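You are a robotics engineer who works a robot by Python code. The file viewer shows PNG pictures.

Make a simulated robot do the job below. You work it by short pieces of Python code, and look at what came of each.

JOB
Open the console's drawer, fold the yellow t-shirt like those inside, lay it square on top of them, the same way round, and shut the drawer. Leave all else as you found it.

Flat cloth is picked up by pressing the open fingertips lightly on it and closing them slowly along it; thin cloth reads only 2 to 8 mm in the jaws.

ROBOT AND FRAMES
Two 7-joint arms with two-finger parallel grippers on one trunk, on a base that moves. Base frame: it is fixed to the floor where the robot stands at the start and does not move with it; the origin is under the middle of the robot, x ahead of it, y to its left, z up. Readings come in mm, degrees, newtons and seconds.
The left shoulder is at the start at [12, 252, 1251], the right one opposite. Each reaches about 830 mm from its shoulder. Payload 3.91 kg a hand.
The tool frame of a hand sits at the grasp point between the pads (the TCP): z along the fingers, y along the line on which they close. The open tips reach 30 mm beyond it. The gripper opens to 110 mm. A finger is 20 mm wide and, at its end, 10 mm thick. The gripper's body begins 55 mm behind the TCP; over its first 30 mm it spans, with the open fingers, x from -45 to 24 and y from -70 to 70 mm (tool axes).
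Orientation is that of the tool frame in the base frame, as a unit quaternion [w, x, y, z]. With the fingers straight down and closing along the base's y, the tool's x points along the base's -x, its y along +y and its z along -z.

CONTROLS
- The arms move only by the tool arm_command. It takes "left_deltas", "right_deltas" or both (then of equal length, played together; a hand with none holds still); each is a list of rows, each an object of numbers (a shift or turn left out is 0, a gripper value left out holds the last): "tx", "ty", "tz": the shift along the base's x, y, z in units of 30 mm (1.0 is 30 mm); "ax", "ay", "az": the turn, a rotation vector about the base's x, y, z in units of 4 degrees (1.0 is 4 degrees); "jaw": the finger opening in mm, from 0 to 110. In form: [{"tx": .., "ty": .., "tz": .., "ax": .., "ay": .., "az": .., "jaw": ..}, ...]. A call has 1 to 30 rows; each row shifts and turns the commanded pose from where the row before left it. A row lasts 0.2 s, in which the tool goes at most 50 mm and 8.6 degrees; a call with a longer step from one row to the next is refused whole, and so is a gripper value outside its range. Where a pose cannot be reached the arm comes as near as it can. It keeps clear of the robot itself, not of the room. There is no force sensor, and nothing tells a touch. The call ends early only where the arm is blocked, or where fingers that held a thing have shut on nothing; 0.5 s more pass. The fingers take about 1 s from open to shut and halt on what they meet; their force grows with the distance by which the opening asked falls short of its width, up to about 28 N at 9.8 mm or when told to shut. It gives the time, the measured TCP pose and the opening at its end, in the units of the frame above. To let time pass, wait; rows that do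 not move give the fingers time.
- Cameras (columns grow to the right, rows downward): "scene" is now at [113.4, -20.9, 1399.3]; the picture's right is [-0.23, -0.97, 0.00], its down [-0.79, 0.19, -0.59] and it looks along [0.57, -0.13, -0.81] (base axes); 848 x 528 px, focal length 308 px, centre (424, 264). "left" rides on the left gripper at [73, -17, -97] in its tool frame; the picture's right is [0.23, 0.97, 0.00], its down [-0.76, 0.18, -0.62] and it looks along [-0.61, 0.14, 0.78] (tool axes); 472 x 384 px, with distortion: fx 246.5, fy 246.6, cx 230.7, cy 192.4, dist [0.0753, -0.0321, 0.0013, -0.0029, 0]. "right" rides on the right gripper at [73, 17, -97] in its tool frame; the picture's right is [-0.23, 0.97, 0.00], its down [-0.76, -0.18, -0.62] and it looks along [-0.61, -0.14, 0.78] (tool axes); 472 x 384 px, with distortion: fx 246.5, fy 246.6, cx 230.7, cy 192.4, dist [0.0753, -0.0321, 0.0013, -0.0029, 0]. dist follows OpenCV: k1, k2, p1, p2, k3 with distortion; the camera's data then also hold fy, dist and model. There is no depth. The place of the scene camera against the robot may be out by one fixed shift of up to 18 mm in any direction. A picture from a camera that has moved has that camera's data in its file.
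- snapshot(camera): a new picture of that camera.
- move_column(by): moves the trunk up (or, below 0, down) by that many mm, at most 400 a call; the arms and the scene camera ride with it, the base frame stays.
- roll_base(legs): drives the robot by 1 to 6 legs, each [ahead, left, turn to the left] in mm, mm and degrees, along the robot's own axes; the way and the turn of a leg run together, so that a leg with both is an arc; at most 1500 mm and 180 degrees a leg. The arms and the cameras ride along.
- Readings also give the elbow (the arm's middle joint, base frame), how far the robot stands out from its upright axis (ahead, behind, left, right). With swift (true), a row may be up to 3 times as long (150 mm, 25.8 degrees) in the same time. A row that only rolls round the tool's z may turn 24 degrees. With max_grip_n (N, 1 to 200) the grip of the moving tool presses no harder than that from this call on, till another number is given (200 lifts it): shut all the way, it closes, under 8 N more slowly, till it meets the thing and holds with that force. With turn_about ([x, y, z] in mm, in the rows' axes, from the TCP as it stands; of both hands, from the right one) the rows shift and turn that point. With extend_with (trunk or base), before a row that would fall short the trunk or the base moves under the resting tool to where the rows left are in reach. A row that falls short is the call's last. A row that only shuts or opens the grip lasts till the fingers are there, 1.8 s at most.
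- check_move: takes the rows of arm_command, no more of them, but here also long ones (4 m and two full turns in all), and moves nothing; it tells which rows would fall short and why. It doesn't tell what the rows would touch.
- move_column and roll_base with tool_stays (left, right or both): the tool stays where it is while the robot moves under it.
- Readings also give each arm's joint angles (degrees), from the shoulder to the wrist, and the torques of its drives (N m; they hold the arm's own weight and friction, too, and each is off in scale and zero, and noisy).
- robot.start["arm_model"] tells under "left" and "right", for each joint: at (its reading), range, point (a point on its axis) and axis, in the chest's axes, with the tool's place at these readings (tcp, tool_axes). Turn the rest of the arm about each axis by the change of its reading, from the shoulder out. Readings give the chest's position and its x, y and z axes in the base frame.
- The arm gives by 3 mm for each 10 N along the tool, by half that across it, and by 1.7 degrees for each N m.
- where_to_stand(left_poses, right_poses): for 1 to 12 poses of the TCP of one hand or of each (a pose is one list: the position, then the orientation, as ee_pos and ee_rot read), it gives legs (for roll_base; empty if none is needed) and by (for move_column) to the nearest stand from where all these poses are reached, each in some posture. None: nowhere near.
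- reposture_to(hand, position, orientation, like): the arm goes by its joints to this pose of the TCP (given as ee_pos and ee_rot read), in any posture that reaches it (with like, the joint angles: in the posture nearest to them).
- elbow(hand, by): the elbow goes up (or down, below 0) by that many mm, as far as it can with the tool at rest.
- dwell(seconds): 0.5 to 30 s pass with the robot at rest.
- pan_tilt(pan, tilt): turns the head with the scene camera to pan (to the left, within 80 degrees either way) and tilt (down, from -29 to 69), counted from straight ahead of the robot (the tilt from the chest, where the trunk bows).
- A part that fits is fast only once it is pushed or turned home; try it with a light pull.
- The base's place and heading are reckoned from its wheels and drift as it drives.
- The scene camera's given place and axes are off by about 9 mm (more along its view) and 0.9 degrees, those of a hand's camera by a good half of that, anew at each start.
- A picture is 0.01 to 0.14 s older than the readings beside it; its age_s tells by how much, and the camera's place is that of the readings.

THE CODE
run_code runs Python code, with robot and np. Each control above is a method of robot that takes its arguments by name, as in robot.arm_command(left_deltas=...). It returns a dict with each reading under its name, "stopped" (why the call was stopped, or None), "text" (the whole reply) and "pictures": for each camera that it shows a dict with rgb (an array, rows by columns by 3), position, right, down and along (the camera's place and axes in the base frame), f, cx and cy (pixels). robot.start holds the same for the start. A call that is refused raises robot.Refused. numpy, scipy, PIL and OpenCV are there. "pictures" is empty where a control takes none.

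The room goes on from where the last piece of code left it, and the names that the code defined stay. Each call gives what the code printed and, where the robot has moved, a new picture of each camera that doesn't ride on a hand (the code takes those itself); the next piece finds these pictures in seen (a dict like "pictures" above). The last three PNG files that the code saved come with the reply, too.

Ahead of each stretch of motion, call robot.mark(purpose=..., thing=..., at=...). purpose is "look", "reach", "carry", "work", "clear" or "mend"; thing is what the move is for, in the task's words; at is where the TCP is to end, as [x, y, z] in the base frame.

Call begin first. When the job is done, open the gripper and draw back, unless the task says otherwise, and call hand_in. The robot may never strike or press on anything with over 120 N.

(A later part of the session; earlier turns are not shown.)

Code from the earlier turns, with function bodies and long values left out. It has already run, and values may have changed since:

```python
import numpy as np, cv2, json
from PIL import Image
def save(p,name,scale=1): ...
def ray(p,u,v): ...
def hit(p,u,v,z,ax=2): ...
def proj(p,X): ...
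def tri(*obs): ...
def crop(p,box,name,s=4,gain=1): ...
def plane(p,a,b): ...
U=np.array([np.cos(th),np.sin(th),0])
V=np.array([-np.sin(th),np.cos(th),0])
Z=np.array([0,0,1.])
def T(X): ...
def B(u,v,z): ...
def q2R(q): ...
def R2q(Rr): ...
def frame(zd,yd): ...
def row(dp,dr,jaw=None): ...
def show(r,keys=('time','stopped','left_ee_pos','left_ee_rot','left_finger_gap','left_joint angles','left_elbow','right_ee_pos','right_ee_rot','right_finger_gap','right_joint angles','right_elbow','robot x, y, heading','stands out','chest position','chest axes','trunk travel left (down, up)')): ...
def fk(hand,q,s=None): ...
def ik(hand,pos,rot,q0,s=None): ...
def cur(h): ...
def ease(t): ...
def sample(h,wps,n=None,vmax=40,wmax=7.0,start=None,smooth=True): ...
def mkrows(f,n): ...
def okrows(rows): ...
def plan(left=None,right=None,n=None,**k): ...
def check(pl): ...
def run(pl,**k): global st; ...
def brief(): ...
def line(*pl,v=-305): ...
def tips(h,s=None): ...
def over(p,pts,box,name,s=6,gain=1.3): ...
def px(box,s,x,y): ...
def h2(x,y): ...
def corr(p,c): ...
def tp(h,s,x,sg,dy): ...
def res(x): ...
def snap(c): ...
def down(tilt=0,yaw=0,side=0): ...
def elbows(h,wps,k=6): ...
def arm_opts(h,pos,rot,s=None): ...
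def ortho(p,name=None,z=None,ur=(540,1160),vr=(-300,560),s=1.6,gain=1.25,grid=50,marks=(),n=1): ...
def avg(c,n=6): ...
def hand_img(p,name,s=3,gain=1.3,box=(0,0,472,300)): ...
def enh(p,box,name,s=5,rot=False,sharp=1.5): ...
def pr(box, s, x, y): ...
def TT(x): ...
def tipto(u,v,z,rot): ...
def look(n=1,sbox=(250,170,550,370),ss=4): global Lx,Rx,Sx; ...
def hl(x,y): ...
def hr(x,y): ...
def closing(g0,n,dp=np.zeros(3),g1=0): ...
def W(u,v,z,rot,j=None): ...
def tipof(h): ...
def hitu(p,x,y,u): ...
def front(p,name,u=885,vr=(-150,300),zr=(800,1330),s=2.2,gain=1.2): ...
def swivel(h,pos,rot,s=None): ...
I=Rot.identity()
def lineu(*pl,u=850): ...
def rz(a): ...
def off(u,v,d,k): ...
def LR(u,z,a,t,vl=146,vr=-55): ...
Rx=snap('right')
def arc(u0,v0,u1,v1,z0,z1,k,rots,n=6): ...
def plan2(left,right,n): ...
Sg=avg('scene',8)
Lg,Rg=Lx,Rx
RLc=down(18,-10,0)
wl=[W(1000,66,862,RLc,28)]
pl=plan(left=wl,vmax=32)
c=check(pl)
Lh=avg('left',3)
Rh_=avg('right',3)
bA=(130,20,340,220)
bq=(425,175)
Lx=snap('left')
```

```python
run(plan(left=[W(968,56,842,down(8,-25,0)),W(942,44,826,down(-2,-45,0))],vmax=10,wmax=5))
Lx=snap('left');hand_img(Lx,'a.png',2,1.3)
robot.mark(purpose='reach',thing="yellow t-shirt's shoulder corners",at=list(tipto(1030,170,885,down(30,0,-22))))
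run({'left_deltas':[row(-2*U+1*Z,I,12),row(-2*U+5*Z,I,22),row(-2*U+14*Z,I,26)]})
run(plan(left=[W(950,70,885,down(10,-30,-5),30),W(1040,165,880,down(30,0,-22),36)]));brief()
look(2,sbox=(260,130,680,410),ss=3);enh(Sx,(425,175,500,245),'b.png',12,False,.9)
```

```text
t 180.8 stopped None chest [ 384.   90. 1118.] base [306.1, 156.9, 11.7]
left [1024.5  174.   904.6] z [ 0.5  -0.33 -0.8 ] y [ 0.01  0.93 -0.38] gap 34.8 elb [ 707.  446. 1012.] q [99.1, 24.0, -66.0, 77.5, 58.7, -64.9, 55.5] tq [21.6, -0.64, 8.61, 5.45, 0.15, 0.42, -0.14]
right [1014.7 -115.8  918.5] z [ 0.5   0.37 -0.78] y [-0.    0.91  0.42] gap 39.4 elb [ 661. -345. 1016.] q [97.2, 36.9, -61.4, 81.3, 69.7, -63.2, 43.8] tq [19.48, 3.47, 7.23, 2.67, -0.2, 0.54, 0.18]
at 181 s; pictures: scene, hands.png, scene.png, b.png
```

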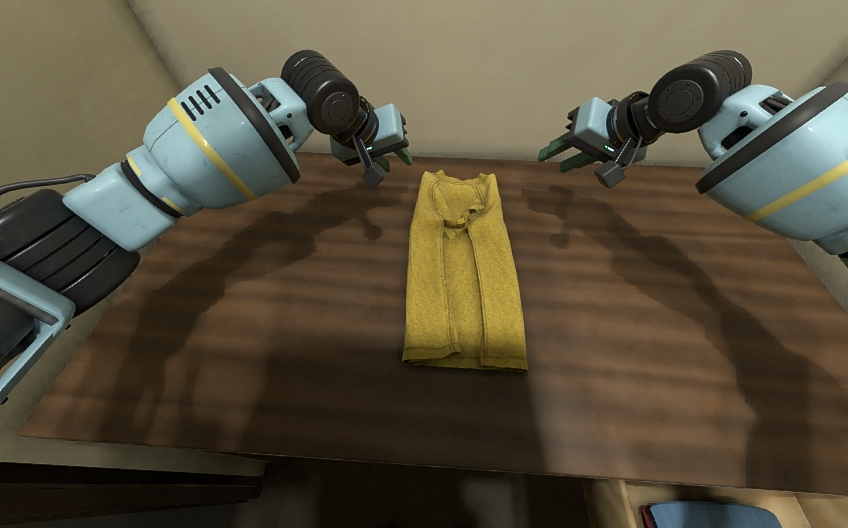

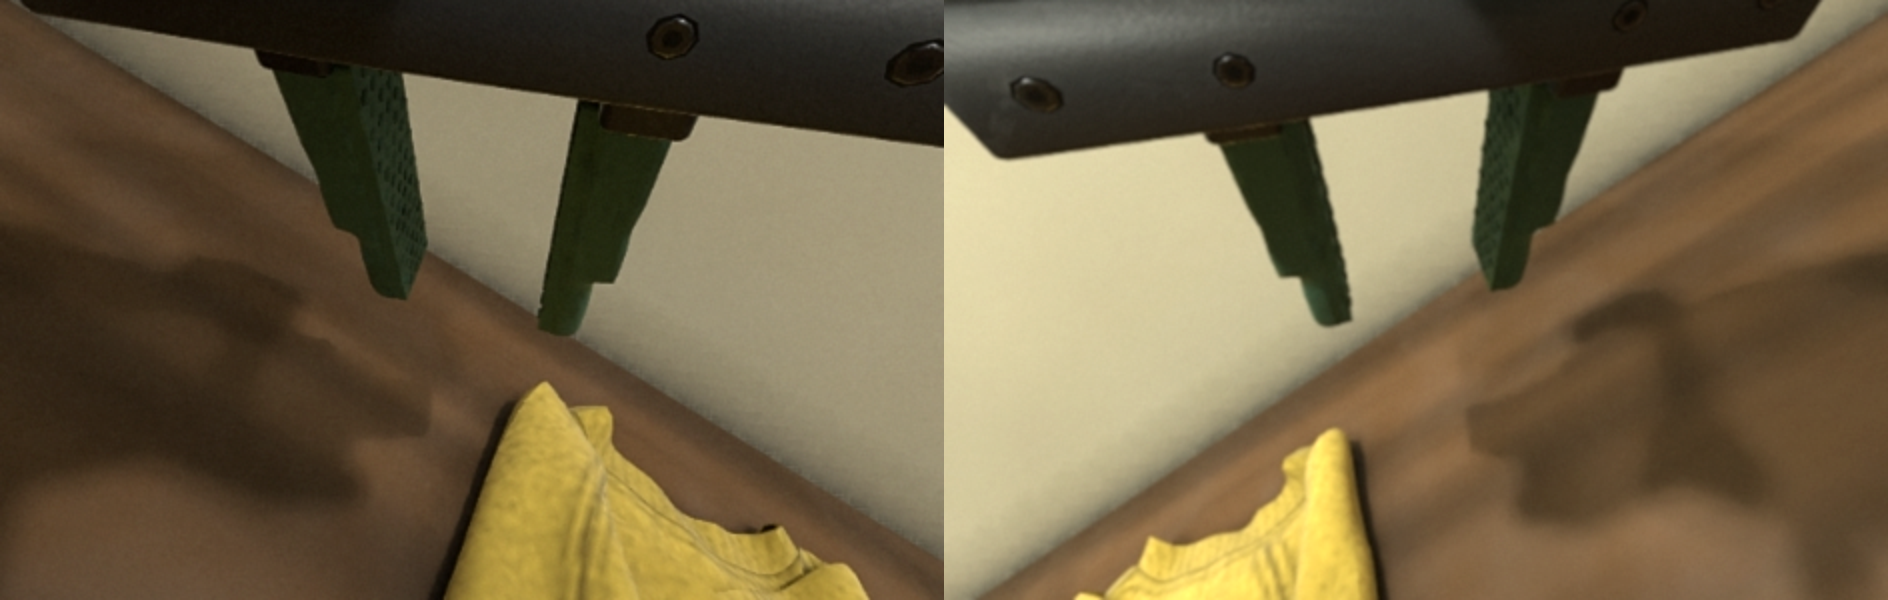

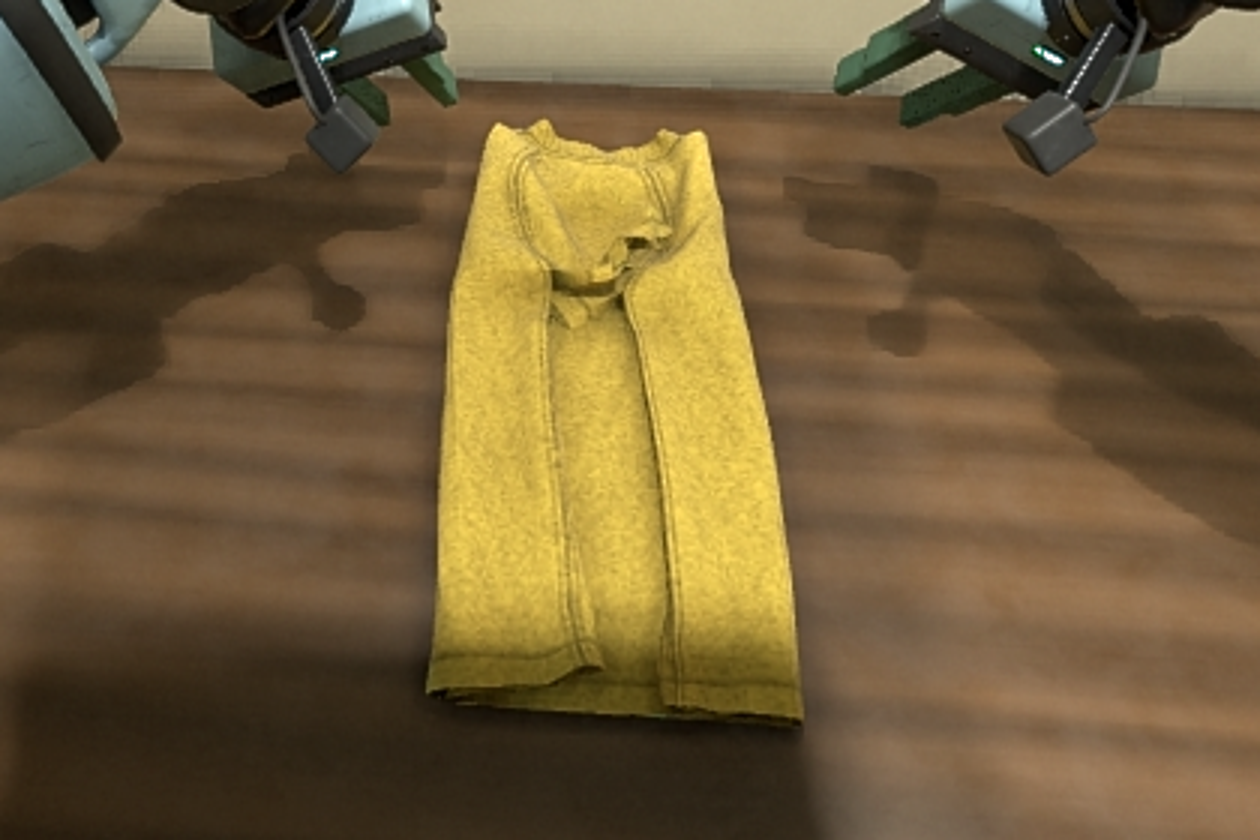

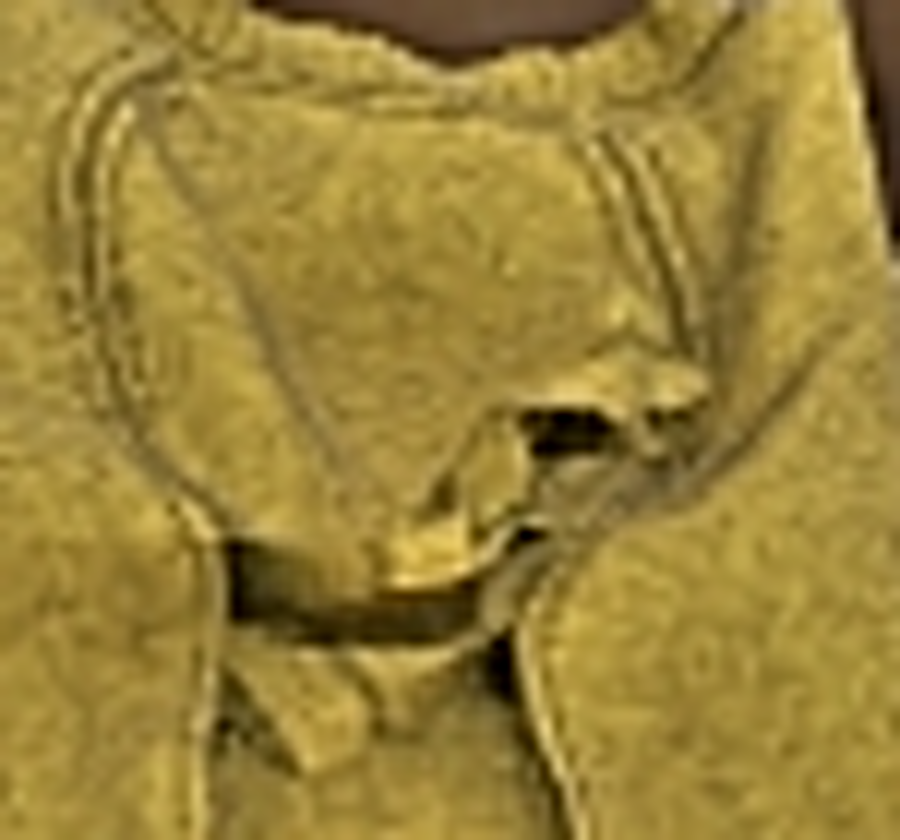

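```python
bs=(260,130)
print('L corner',TT(tri((Sx,*px(bs,3,498,123)),(Lx,*hl(545,382)))),'R corner',TT(tri((Sx,*px(bs,3,700,131)),(Rx,*hr(1335,429)))))
print('L side',[T(hit(Lx,*hl(*a),810)) for a in((515,405),(485,485),(445,595))],'R side',[T(hit(Rx,*hr(*a),810)) for a in((1349,445),(1362,520),(1377,595))])
print('hem',T(hit(Sx,*px(bs,3,427,696),808)),T(hit(Sx,*px(bs,3,802,724),808)))
RL3=down(28,0,-22);RR3=down(28,0,22)
wl=[W(1072,117,850,RL3,34),W(1074,113,832,RL3,34)];wr=[W(1072,-27,850,RR3,34),W(1074,-22,830,RR3,34)]
def foldpath(vl,vr,u0,u1,zl,zr,n=8):
    wl=[];wr=[]
    for i in range(1,n+1):
        t=i/n;f=(1-np.cos(np.pi*t))/2;u=u0+(u1-u0)*f;z=810+14*t+145*np.sin(np.pi*t)
        tl=28*(1-t)+0*t;sd=22+10*np.sin(np.pi*t)
        wl.append(W(u,vl+zl*t,z,down(tl,-180*t,-sd)));wr.append(W(u,vr+zr*t,z,down(tl,180*t,sd)))
    return wl,wr
fl,fr=foldpath(108,-16,1074,705,2,-2)
print(check(plan(left=wl+[W(1074,108,810,RL3)]+fl,right=wr+[W(1074,-16,808,RR3)]+fr)))
elbows('left',wl+fl,6);elbows('right',wr+fr,6)
```

```text
L corner (array([1080.7,  116.4,  831.4]), [1.5, 1.5]) R corner (array([1089.3,  -24.4,  818.9]), [0.9, 0.9])
L side [array([1088.,  118.,  810.]), array([1045.,  124.,  810.]), array([1008.,  128.,  810.])] R side [array([1084.,  -26.,  810.]), array([1044.,  -30.,  810.]), array([1015.,  -33.,  810.])]
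hem [691. 131. 808.] [686. -41. 808.]
(33, 'every row is in reach')
   left [1025.  174.  905.] [ 99.  24. -66.  78.  59. -65.  56.] 0.0 elb [ 708.  447. 1012.]
   left [1050.  120.  885.] [102.  13. -67.  59.  65. -61.  29.] 0.0 elb [ 725.  381. 1019.]
   left [992. 123. 953.] [105.  21. -67.  77.  74. -69.   5.] 0.0 elb [ 721.  432. 1042.]
   left [897. 124. 986.] [106.  30. -67.  99.  79. -73. -14.] 0.0 elb [ 705.  479. 1052.]
   left [801. 124. 974.] [105.  35. -69. 118.  81. -75. -34.] 0.0 elb [ 690.  507. 1050.]
   left [729. 123. 924.] [103.  37. -76. 128.  77. -74. -57.] 0.0 elb [ 684.  512. 1036.]
   left [705. 121. 852.] [100.  34. -86. 126.  73. -72. -88.] 0.0 elb [ 685.  500. 1015.]
   right [1015. -116.  918.] [ 97.  37. -61.  81.  70. -63.  44.] 0.0 elb [ 661. -346. 1016.]
   right [1055.  -30.  872.] [100.  20. -66.  61.  69. -60.  27.] 0.0 elb [ 704. -254. 1012.]
   right [1003.  -30.  946.] [104.  28. -65.  76.  78. -69.  -1.] 0.0 elb [ 694. -299. 1038.]
   right [908. -32. 984.] [104.  38. -63.  99.  85. -74. -22.] 0.0 elb [ 665. -352. 1048.]
   right [807. -33. 976.] [102.  47. -64. 119.  87. -75. -44.] 0.0 elb [ 634. -389. 1046.]
   right [731. -31. 926.] [ 97.  50. -68. 131.  84. -75. -70.] 0.0 elb [ 615. -404. 1031.]
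   right [705. -29. 852.] [  93.   48.  -77.  130.   77.  -74. -102.] 0.0 elb [ 615. -395. 1007.]
at 181 s; pictures: scene
```

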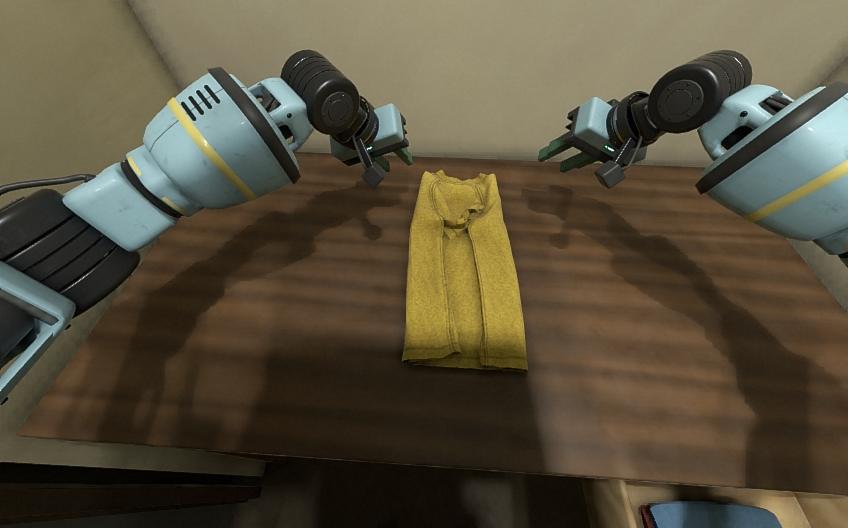

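```python
wl=[W(1066,122,856,RL3,34),W(1072,113,834,RL3,34)];wr=[W(1066,-32,856,RR3,34),W(1073,-22,831,RR3,34)]
robot.mark(purpose='reach',thing="yellow t-shirt's shoulder corners",at=list(tipto(1072,112,816,RL3)))
run(plan(left=wl,right=wr,vmax=22));brief();print(tipof('left'),tipof('right'))
look(sbox=(260,100,680,380),ss=3)
```

```text
t 182.5 stopped None chest [ 384.   90. 1119.] base [306.1, 156.9, 11.7]
left [1058.2  122.3  857.7] z [ 0.47 -0.33 -0.82] y [-0.    0.93 -0.37] gap 34.8 elb [ 722.  371. 1008.] q [99.3, 10.8, -68.2, 56.6, 59.0, -58.6, 49.2] tq [22.22, -1.74, 7.0, 5.74, 0.11, 0.49, -0.07]
right [1059.7  -31.4  855.5] z [ 0.47  0.33 -0.82] y [0.   0.93 0.38] gap 33.4 elb [ 702. -247. 1003.] q [97.5, 18.5, -65.1, 59.6, 63.8, -58.8, 40.3] tq [21.68, 1.72, 6.13, 3.19, -0.14, 0.56, 0.17]
[1072.35345678  112.45149958  833.17554515] [1073.84540414  -21.47811422  831.0006705 ]
at 183 s; pictures: scene, hands.png, scene.png
```

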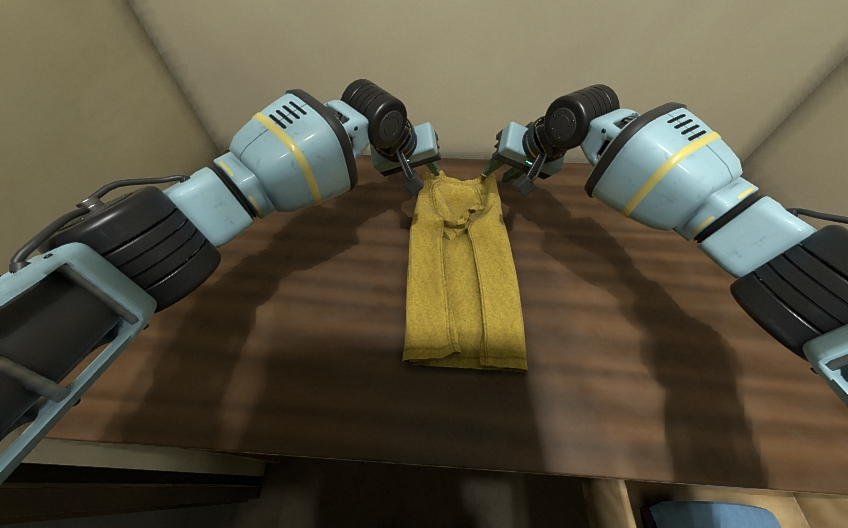

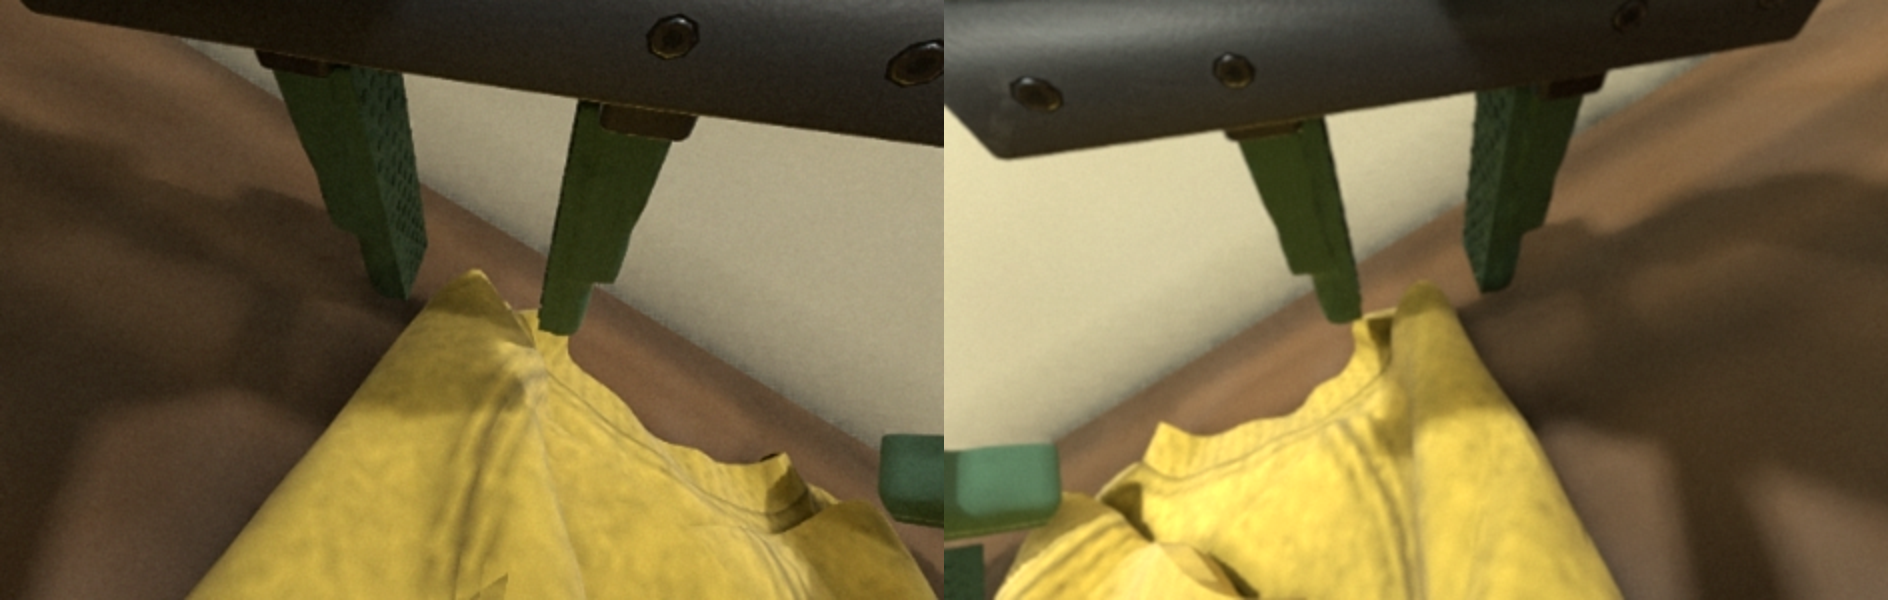

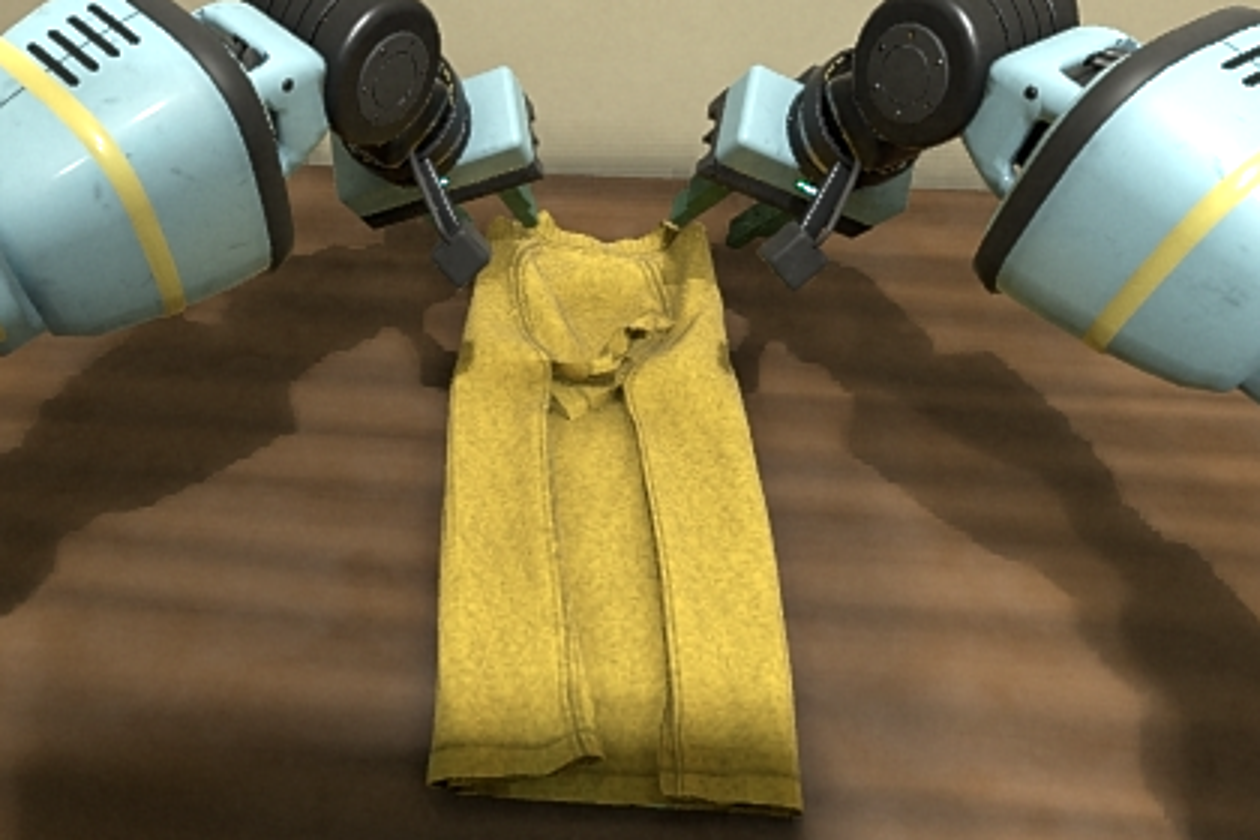

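```python
wl=[W(1069,113,816,RL3)];wr=[W(1070,-21,813,RR3)]
run(plan(left=wl,right=wr,vmax=8));print(tipof('left'),tipof('right'))
Lx=snap('left');Rx=snap('right');hand_img(Lx,'a.png',2,1.2);hand_img(Rx,'b.png',2,1.1)
Image.fromarray(np.hstack([np.array(Image.open('a.png')),np.array(Image.open('b.png'))])).save('a.png')
import os;os.remove('b.png')
robot.mark(purpose='work',thing="yellow t-shirt (fold the collar end onto the hem)",at=list(B(705,121,852)))
run({'left_deltas':closing(34,6,-1*V-6*Z)+[dict(jaw=0)],'right_deltas':closing(34,6,1*V-6*Z)+[dict(jaw=0)]});brief();print(tipof('left'),tipof('right'))
look(sbox=(260,100,680,380),ss=3)
```

```text
[1069.59055178  113.40197097  818.53200251] [1069.59347759  -21.45955741  813.61846535]
t 185.2 stopped None chest [ 383.   90. 1120.] base [306.1, 156.9, 11.7]
left [1054.1  122.9  837.6] z [ 0.47 -0.33 -0.82] y [-0.    0.93 -0.37] gap 7.0 elb [719. 370. 998.] q [97.4, 10.7, -68.4, 56.2, 57.8, -57.1, 49.2] tq [17.92, -2.68, 5.18, 5.44, 0.46, 0.28, -0.1]
right [1055.5  -29.5  833.8] z [ 0.46  0.33 -0.82] y [-0.    0.93  0.37] gap 3.6 elb [ 699. -243.  992.] q [95.7, 17.9, -65.4, 58.5, 63.1, -57.4, 39.2] tq [19.4, 2.33, 5.15, 3.01, -0.22, 0.33, 0.24]
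[1068.23943201  113.12750126  813.01847804] [1069.42984901  -19.63831925  809.11499014]
at 185 s; pictures: scene, a.png, hands.png, scene.png
```

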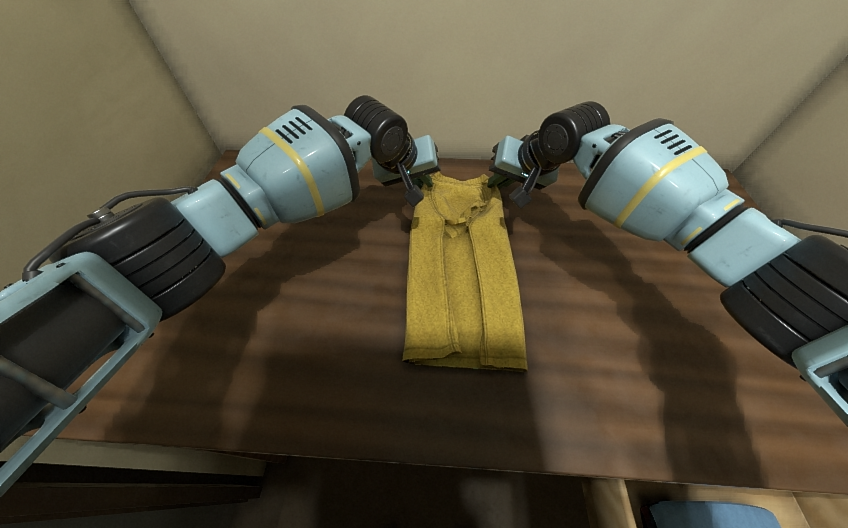

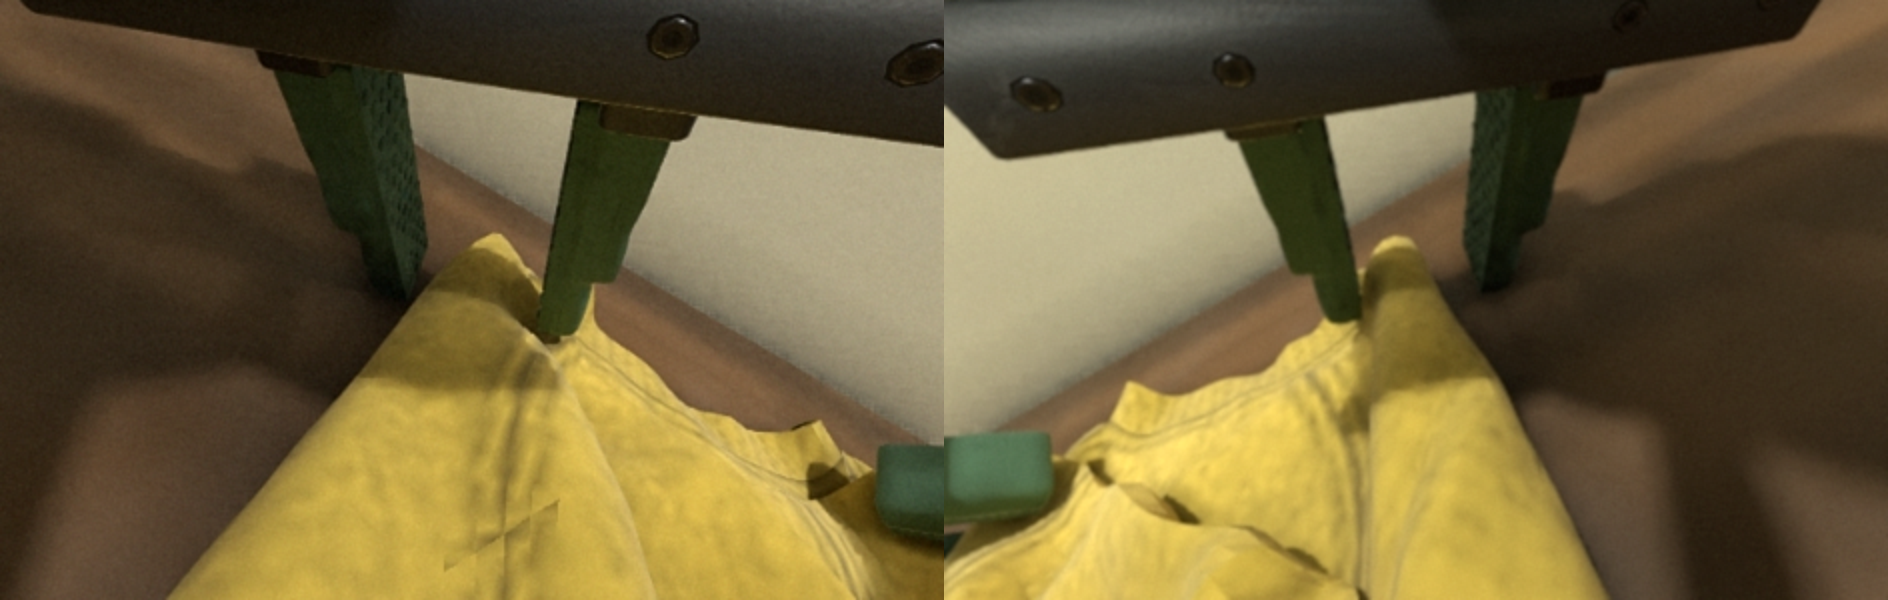

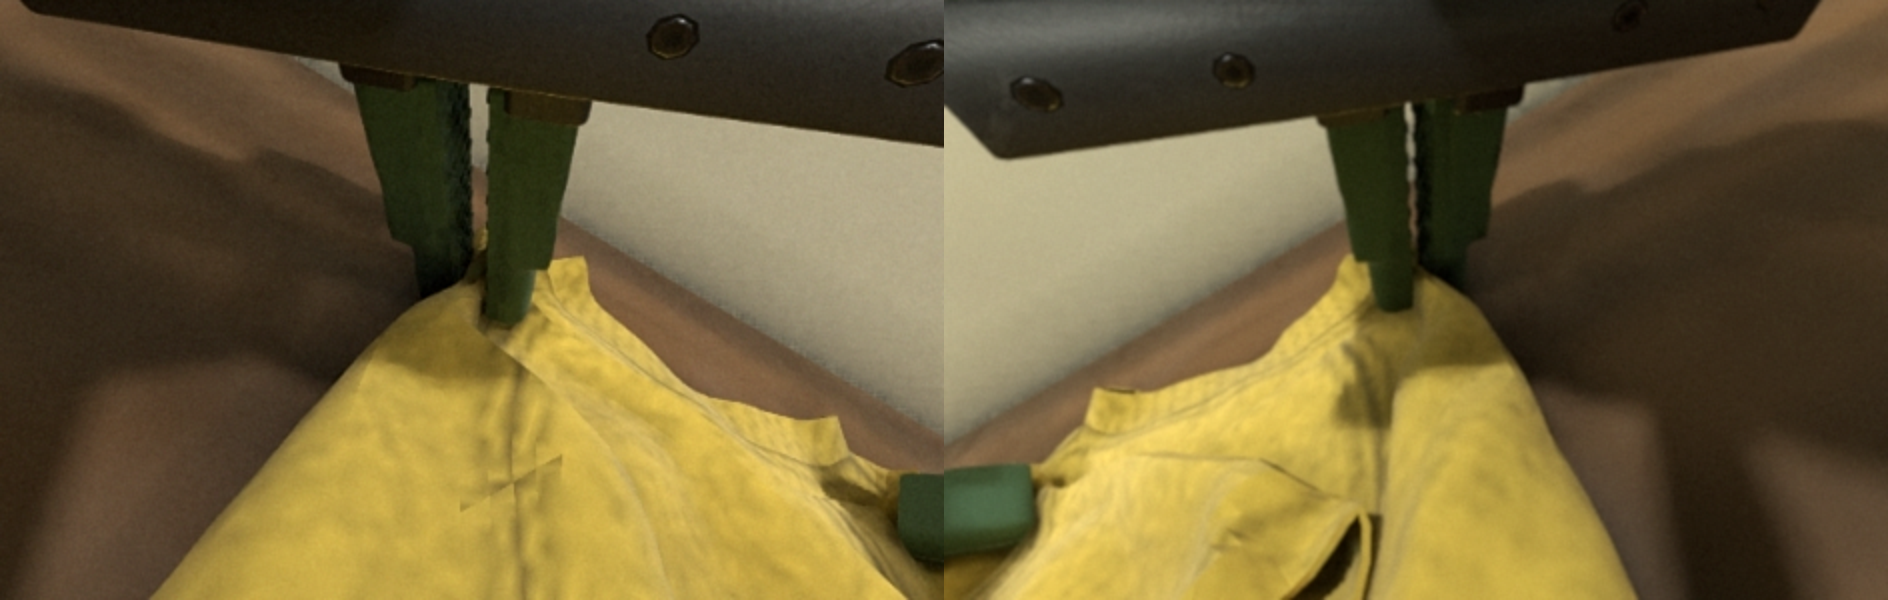

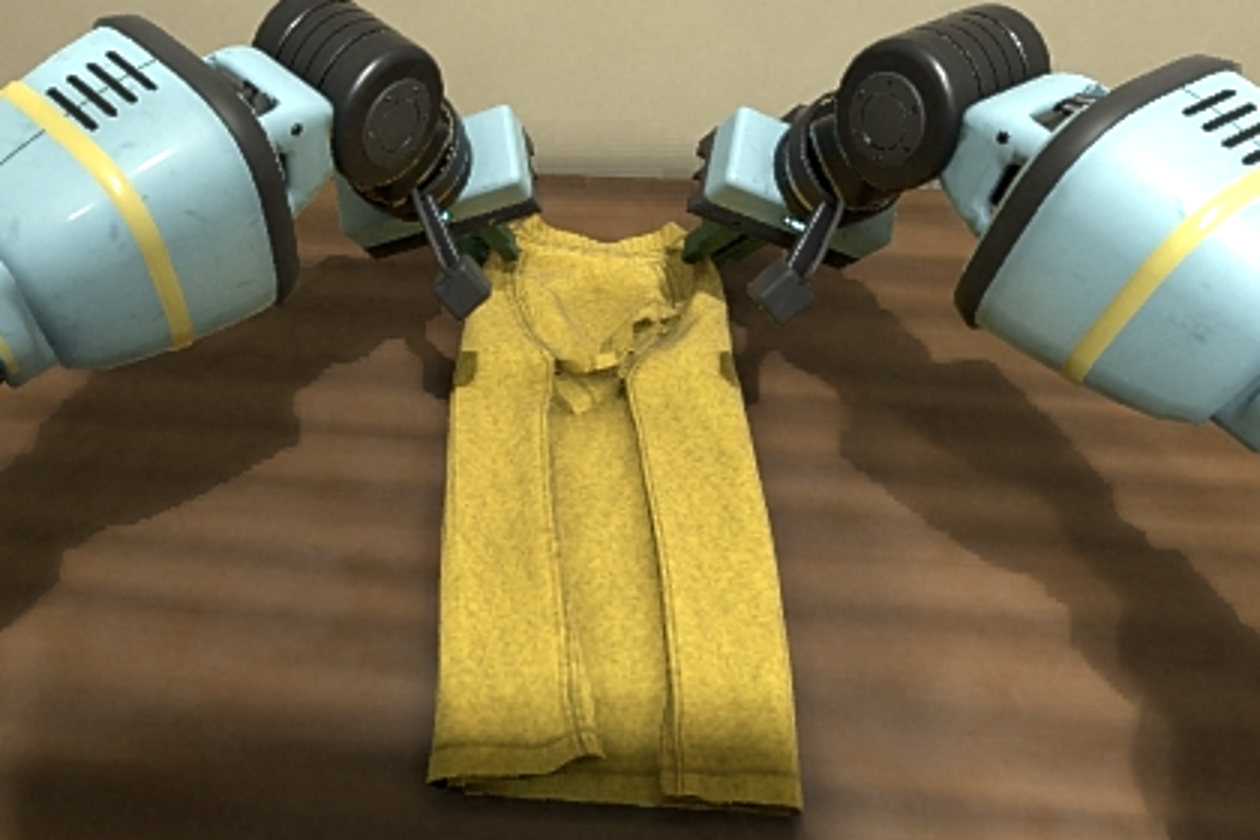

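```python
def foldpath(n=10):
    wl=[];wr=[]
    for i in range(1,n+1):
        t=i/n;f=(1-np.cos(np.pi*t))/2;f=0.75*f+0.25*t;u=1069+(705-1069)*f;z=814+14*t+150*np.sin(np.pi*t)**0.9 if i<n else 828
        tl=28*(1-t);sd=22+10*np.sin(np.pi*t)+6*t
        wl.append(W(u,113+0*t,z+2,down(tl,-180*t,-sd)));wr.append(W(u,-20-2*t,z-2,down(tl,180*t,sd)))
    return wl,wr
fl,fr=foldpath()
pl=plan2(fl,fr,30);c=check(pl);print(c)
if c[1].startswith('every'): run(pl);brief();print(tipof('left'),tipof('right'))
look(sbox=(260,160,680,440),ss=3)
ortho(Sx,'a.png',z=816,ur=(620,960),vr=(-120,220),s=3)
```

```text
(30, 'every row is in reach')
t 191.7 stopped None chest [ 384.   90. 1119.] base [306.1, 156.9, 11.7]
left [705.1 126.5 854. ] z [ 0.01 -0.47 -0.89] y [ 0.   -0.89  0.47] gap 3.6 elb [ 668.  521. 1006.] q [96.8, 38.5, -83.3, 128.0, 72.1, -67.0, -91.4] tq [14.48, -0.5, 8.24, 4.42, 0.26, 0.33, -0.11]
right [705.4 -37.1 850.3] z [-0.01  0.47 -0.88] y [-0.   -0.88 -0.47] gap 3.6 elb [ 591. -411.  998.] q [87.4, 52.2, -72.6, 130.4, 78.8, -69.2, -107.7] tq [11.82, 5.44, 6.3, 2.58, -0.19, 0.31, 0.18]
[705.26277098 112.57568166 827.44781052] [705.20781572 -23.09860768 823.75335139]
at 192 s; pictures: scene, hands.png, scene.png, a.png
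```

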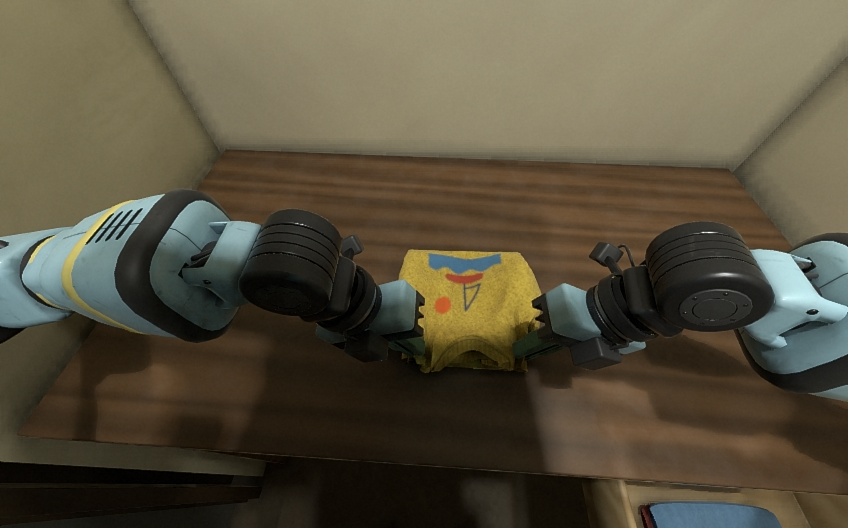

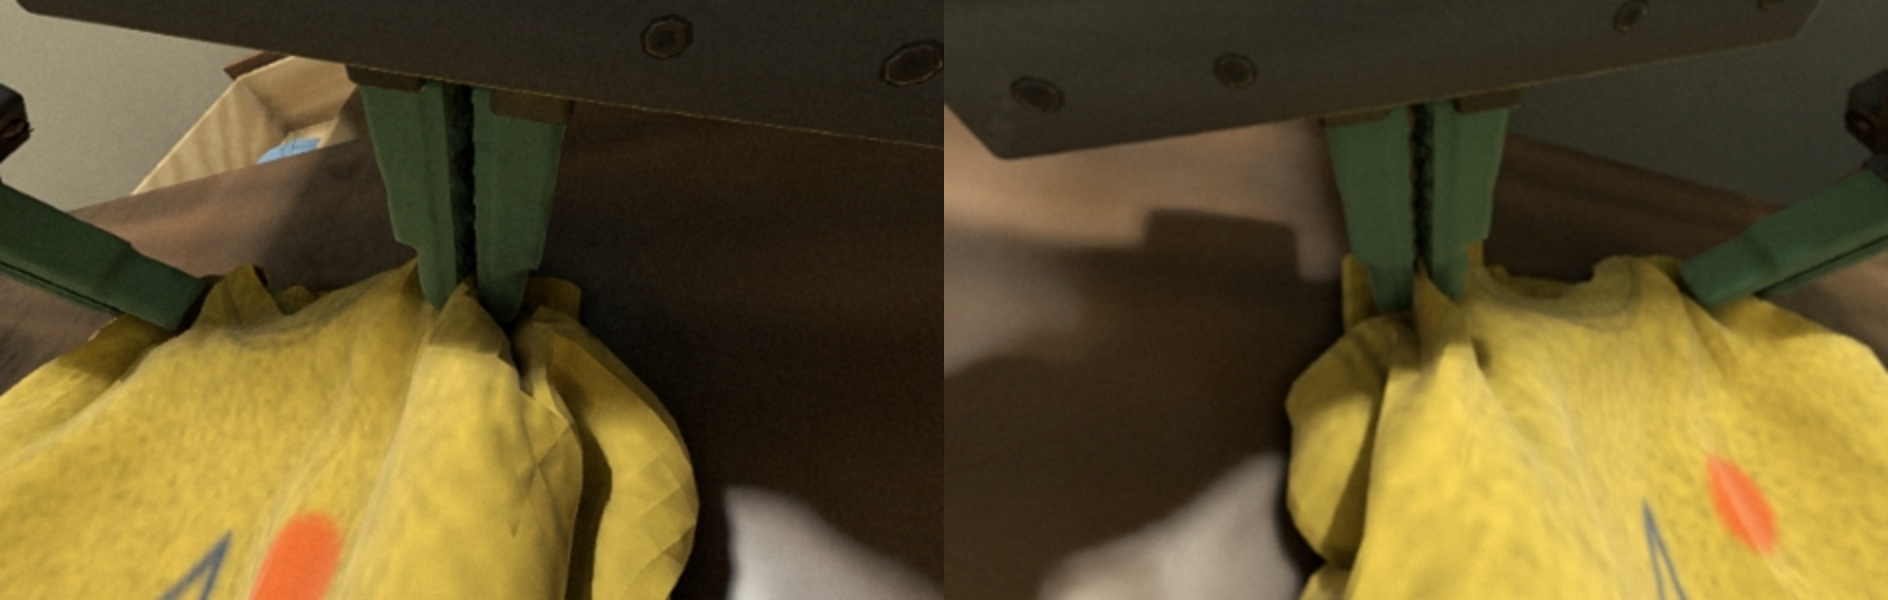

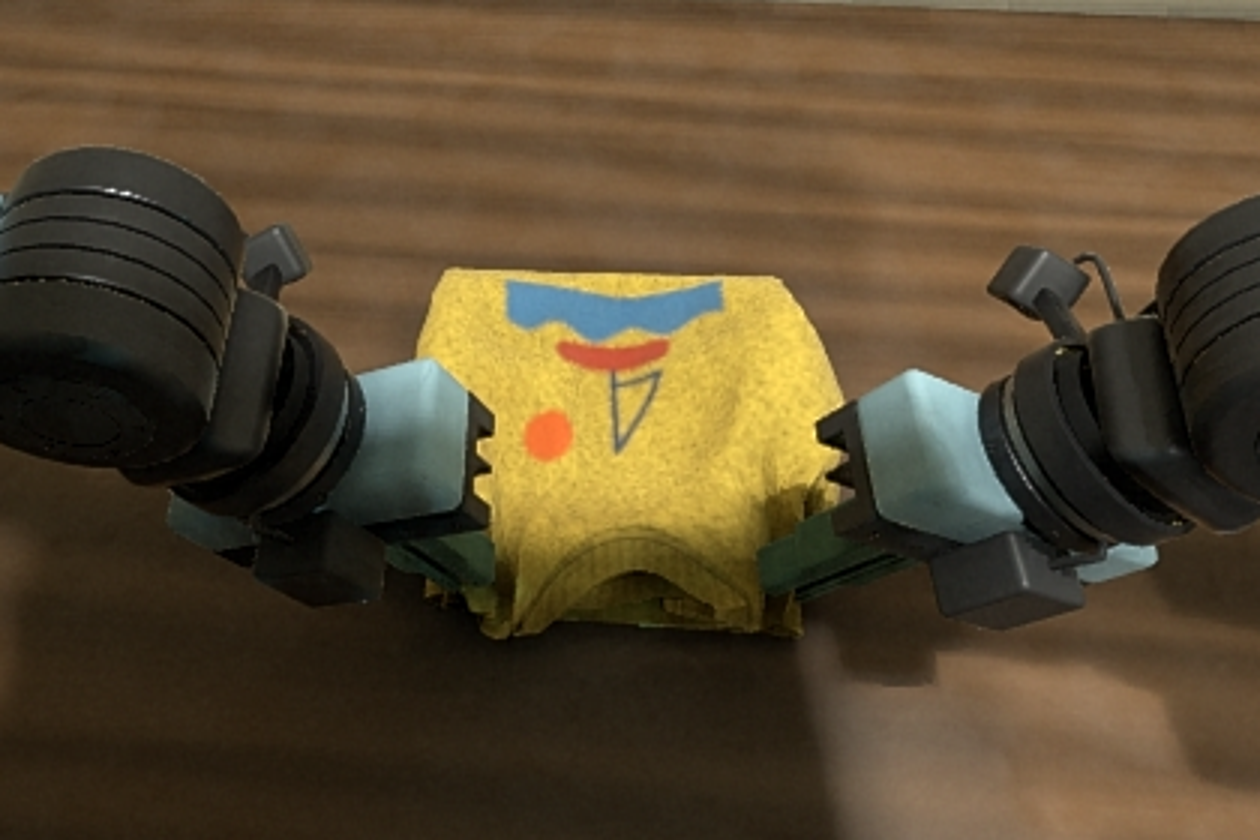

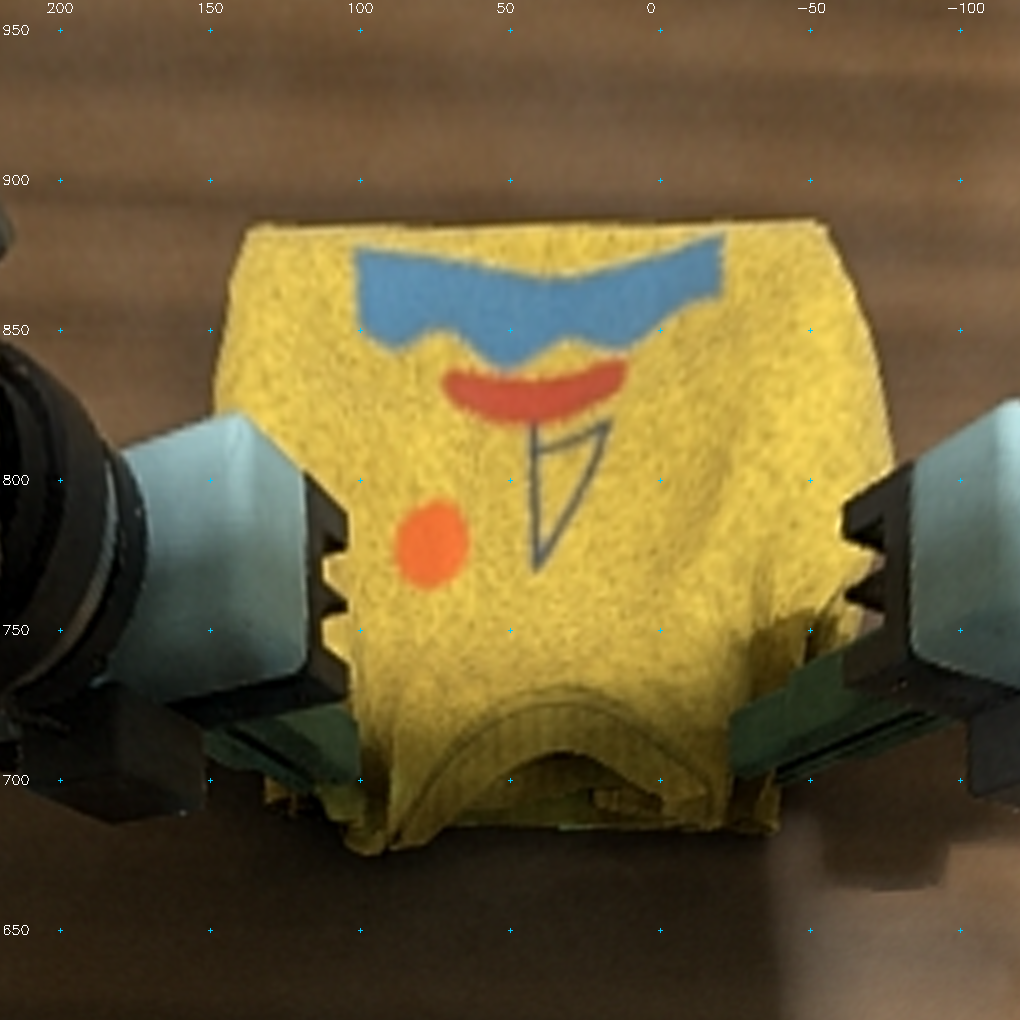

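```python
Sk,Lk,Rk=avg('scene',4),avg('left',3),avg('right',3)
enh(Lk,(60,0,472,230),'a.png',4,True,.7);enh(Rk,(0,0,400,230),'b.png',4,True,.7);enh(Sk,(380,235,560,390),'c.png',7,False,.7)
```

```text
at 192 s; pictures: a.png, b.png, c.png
```

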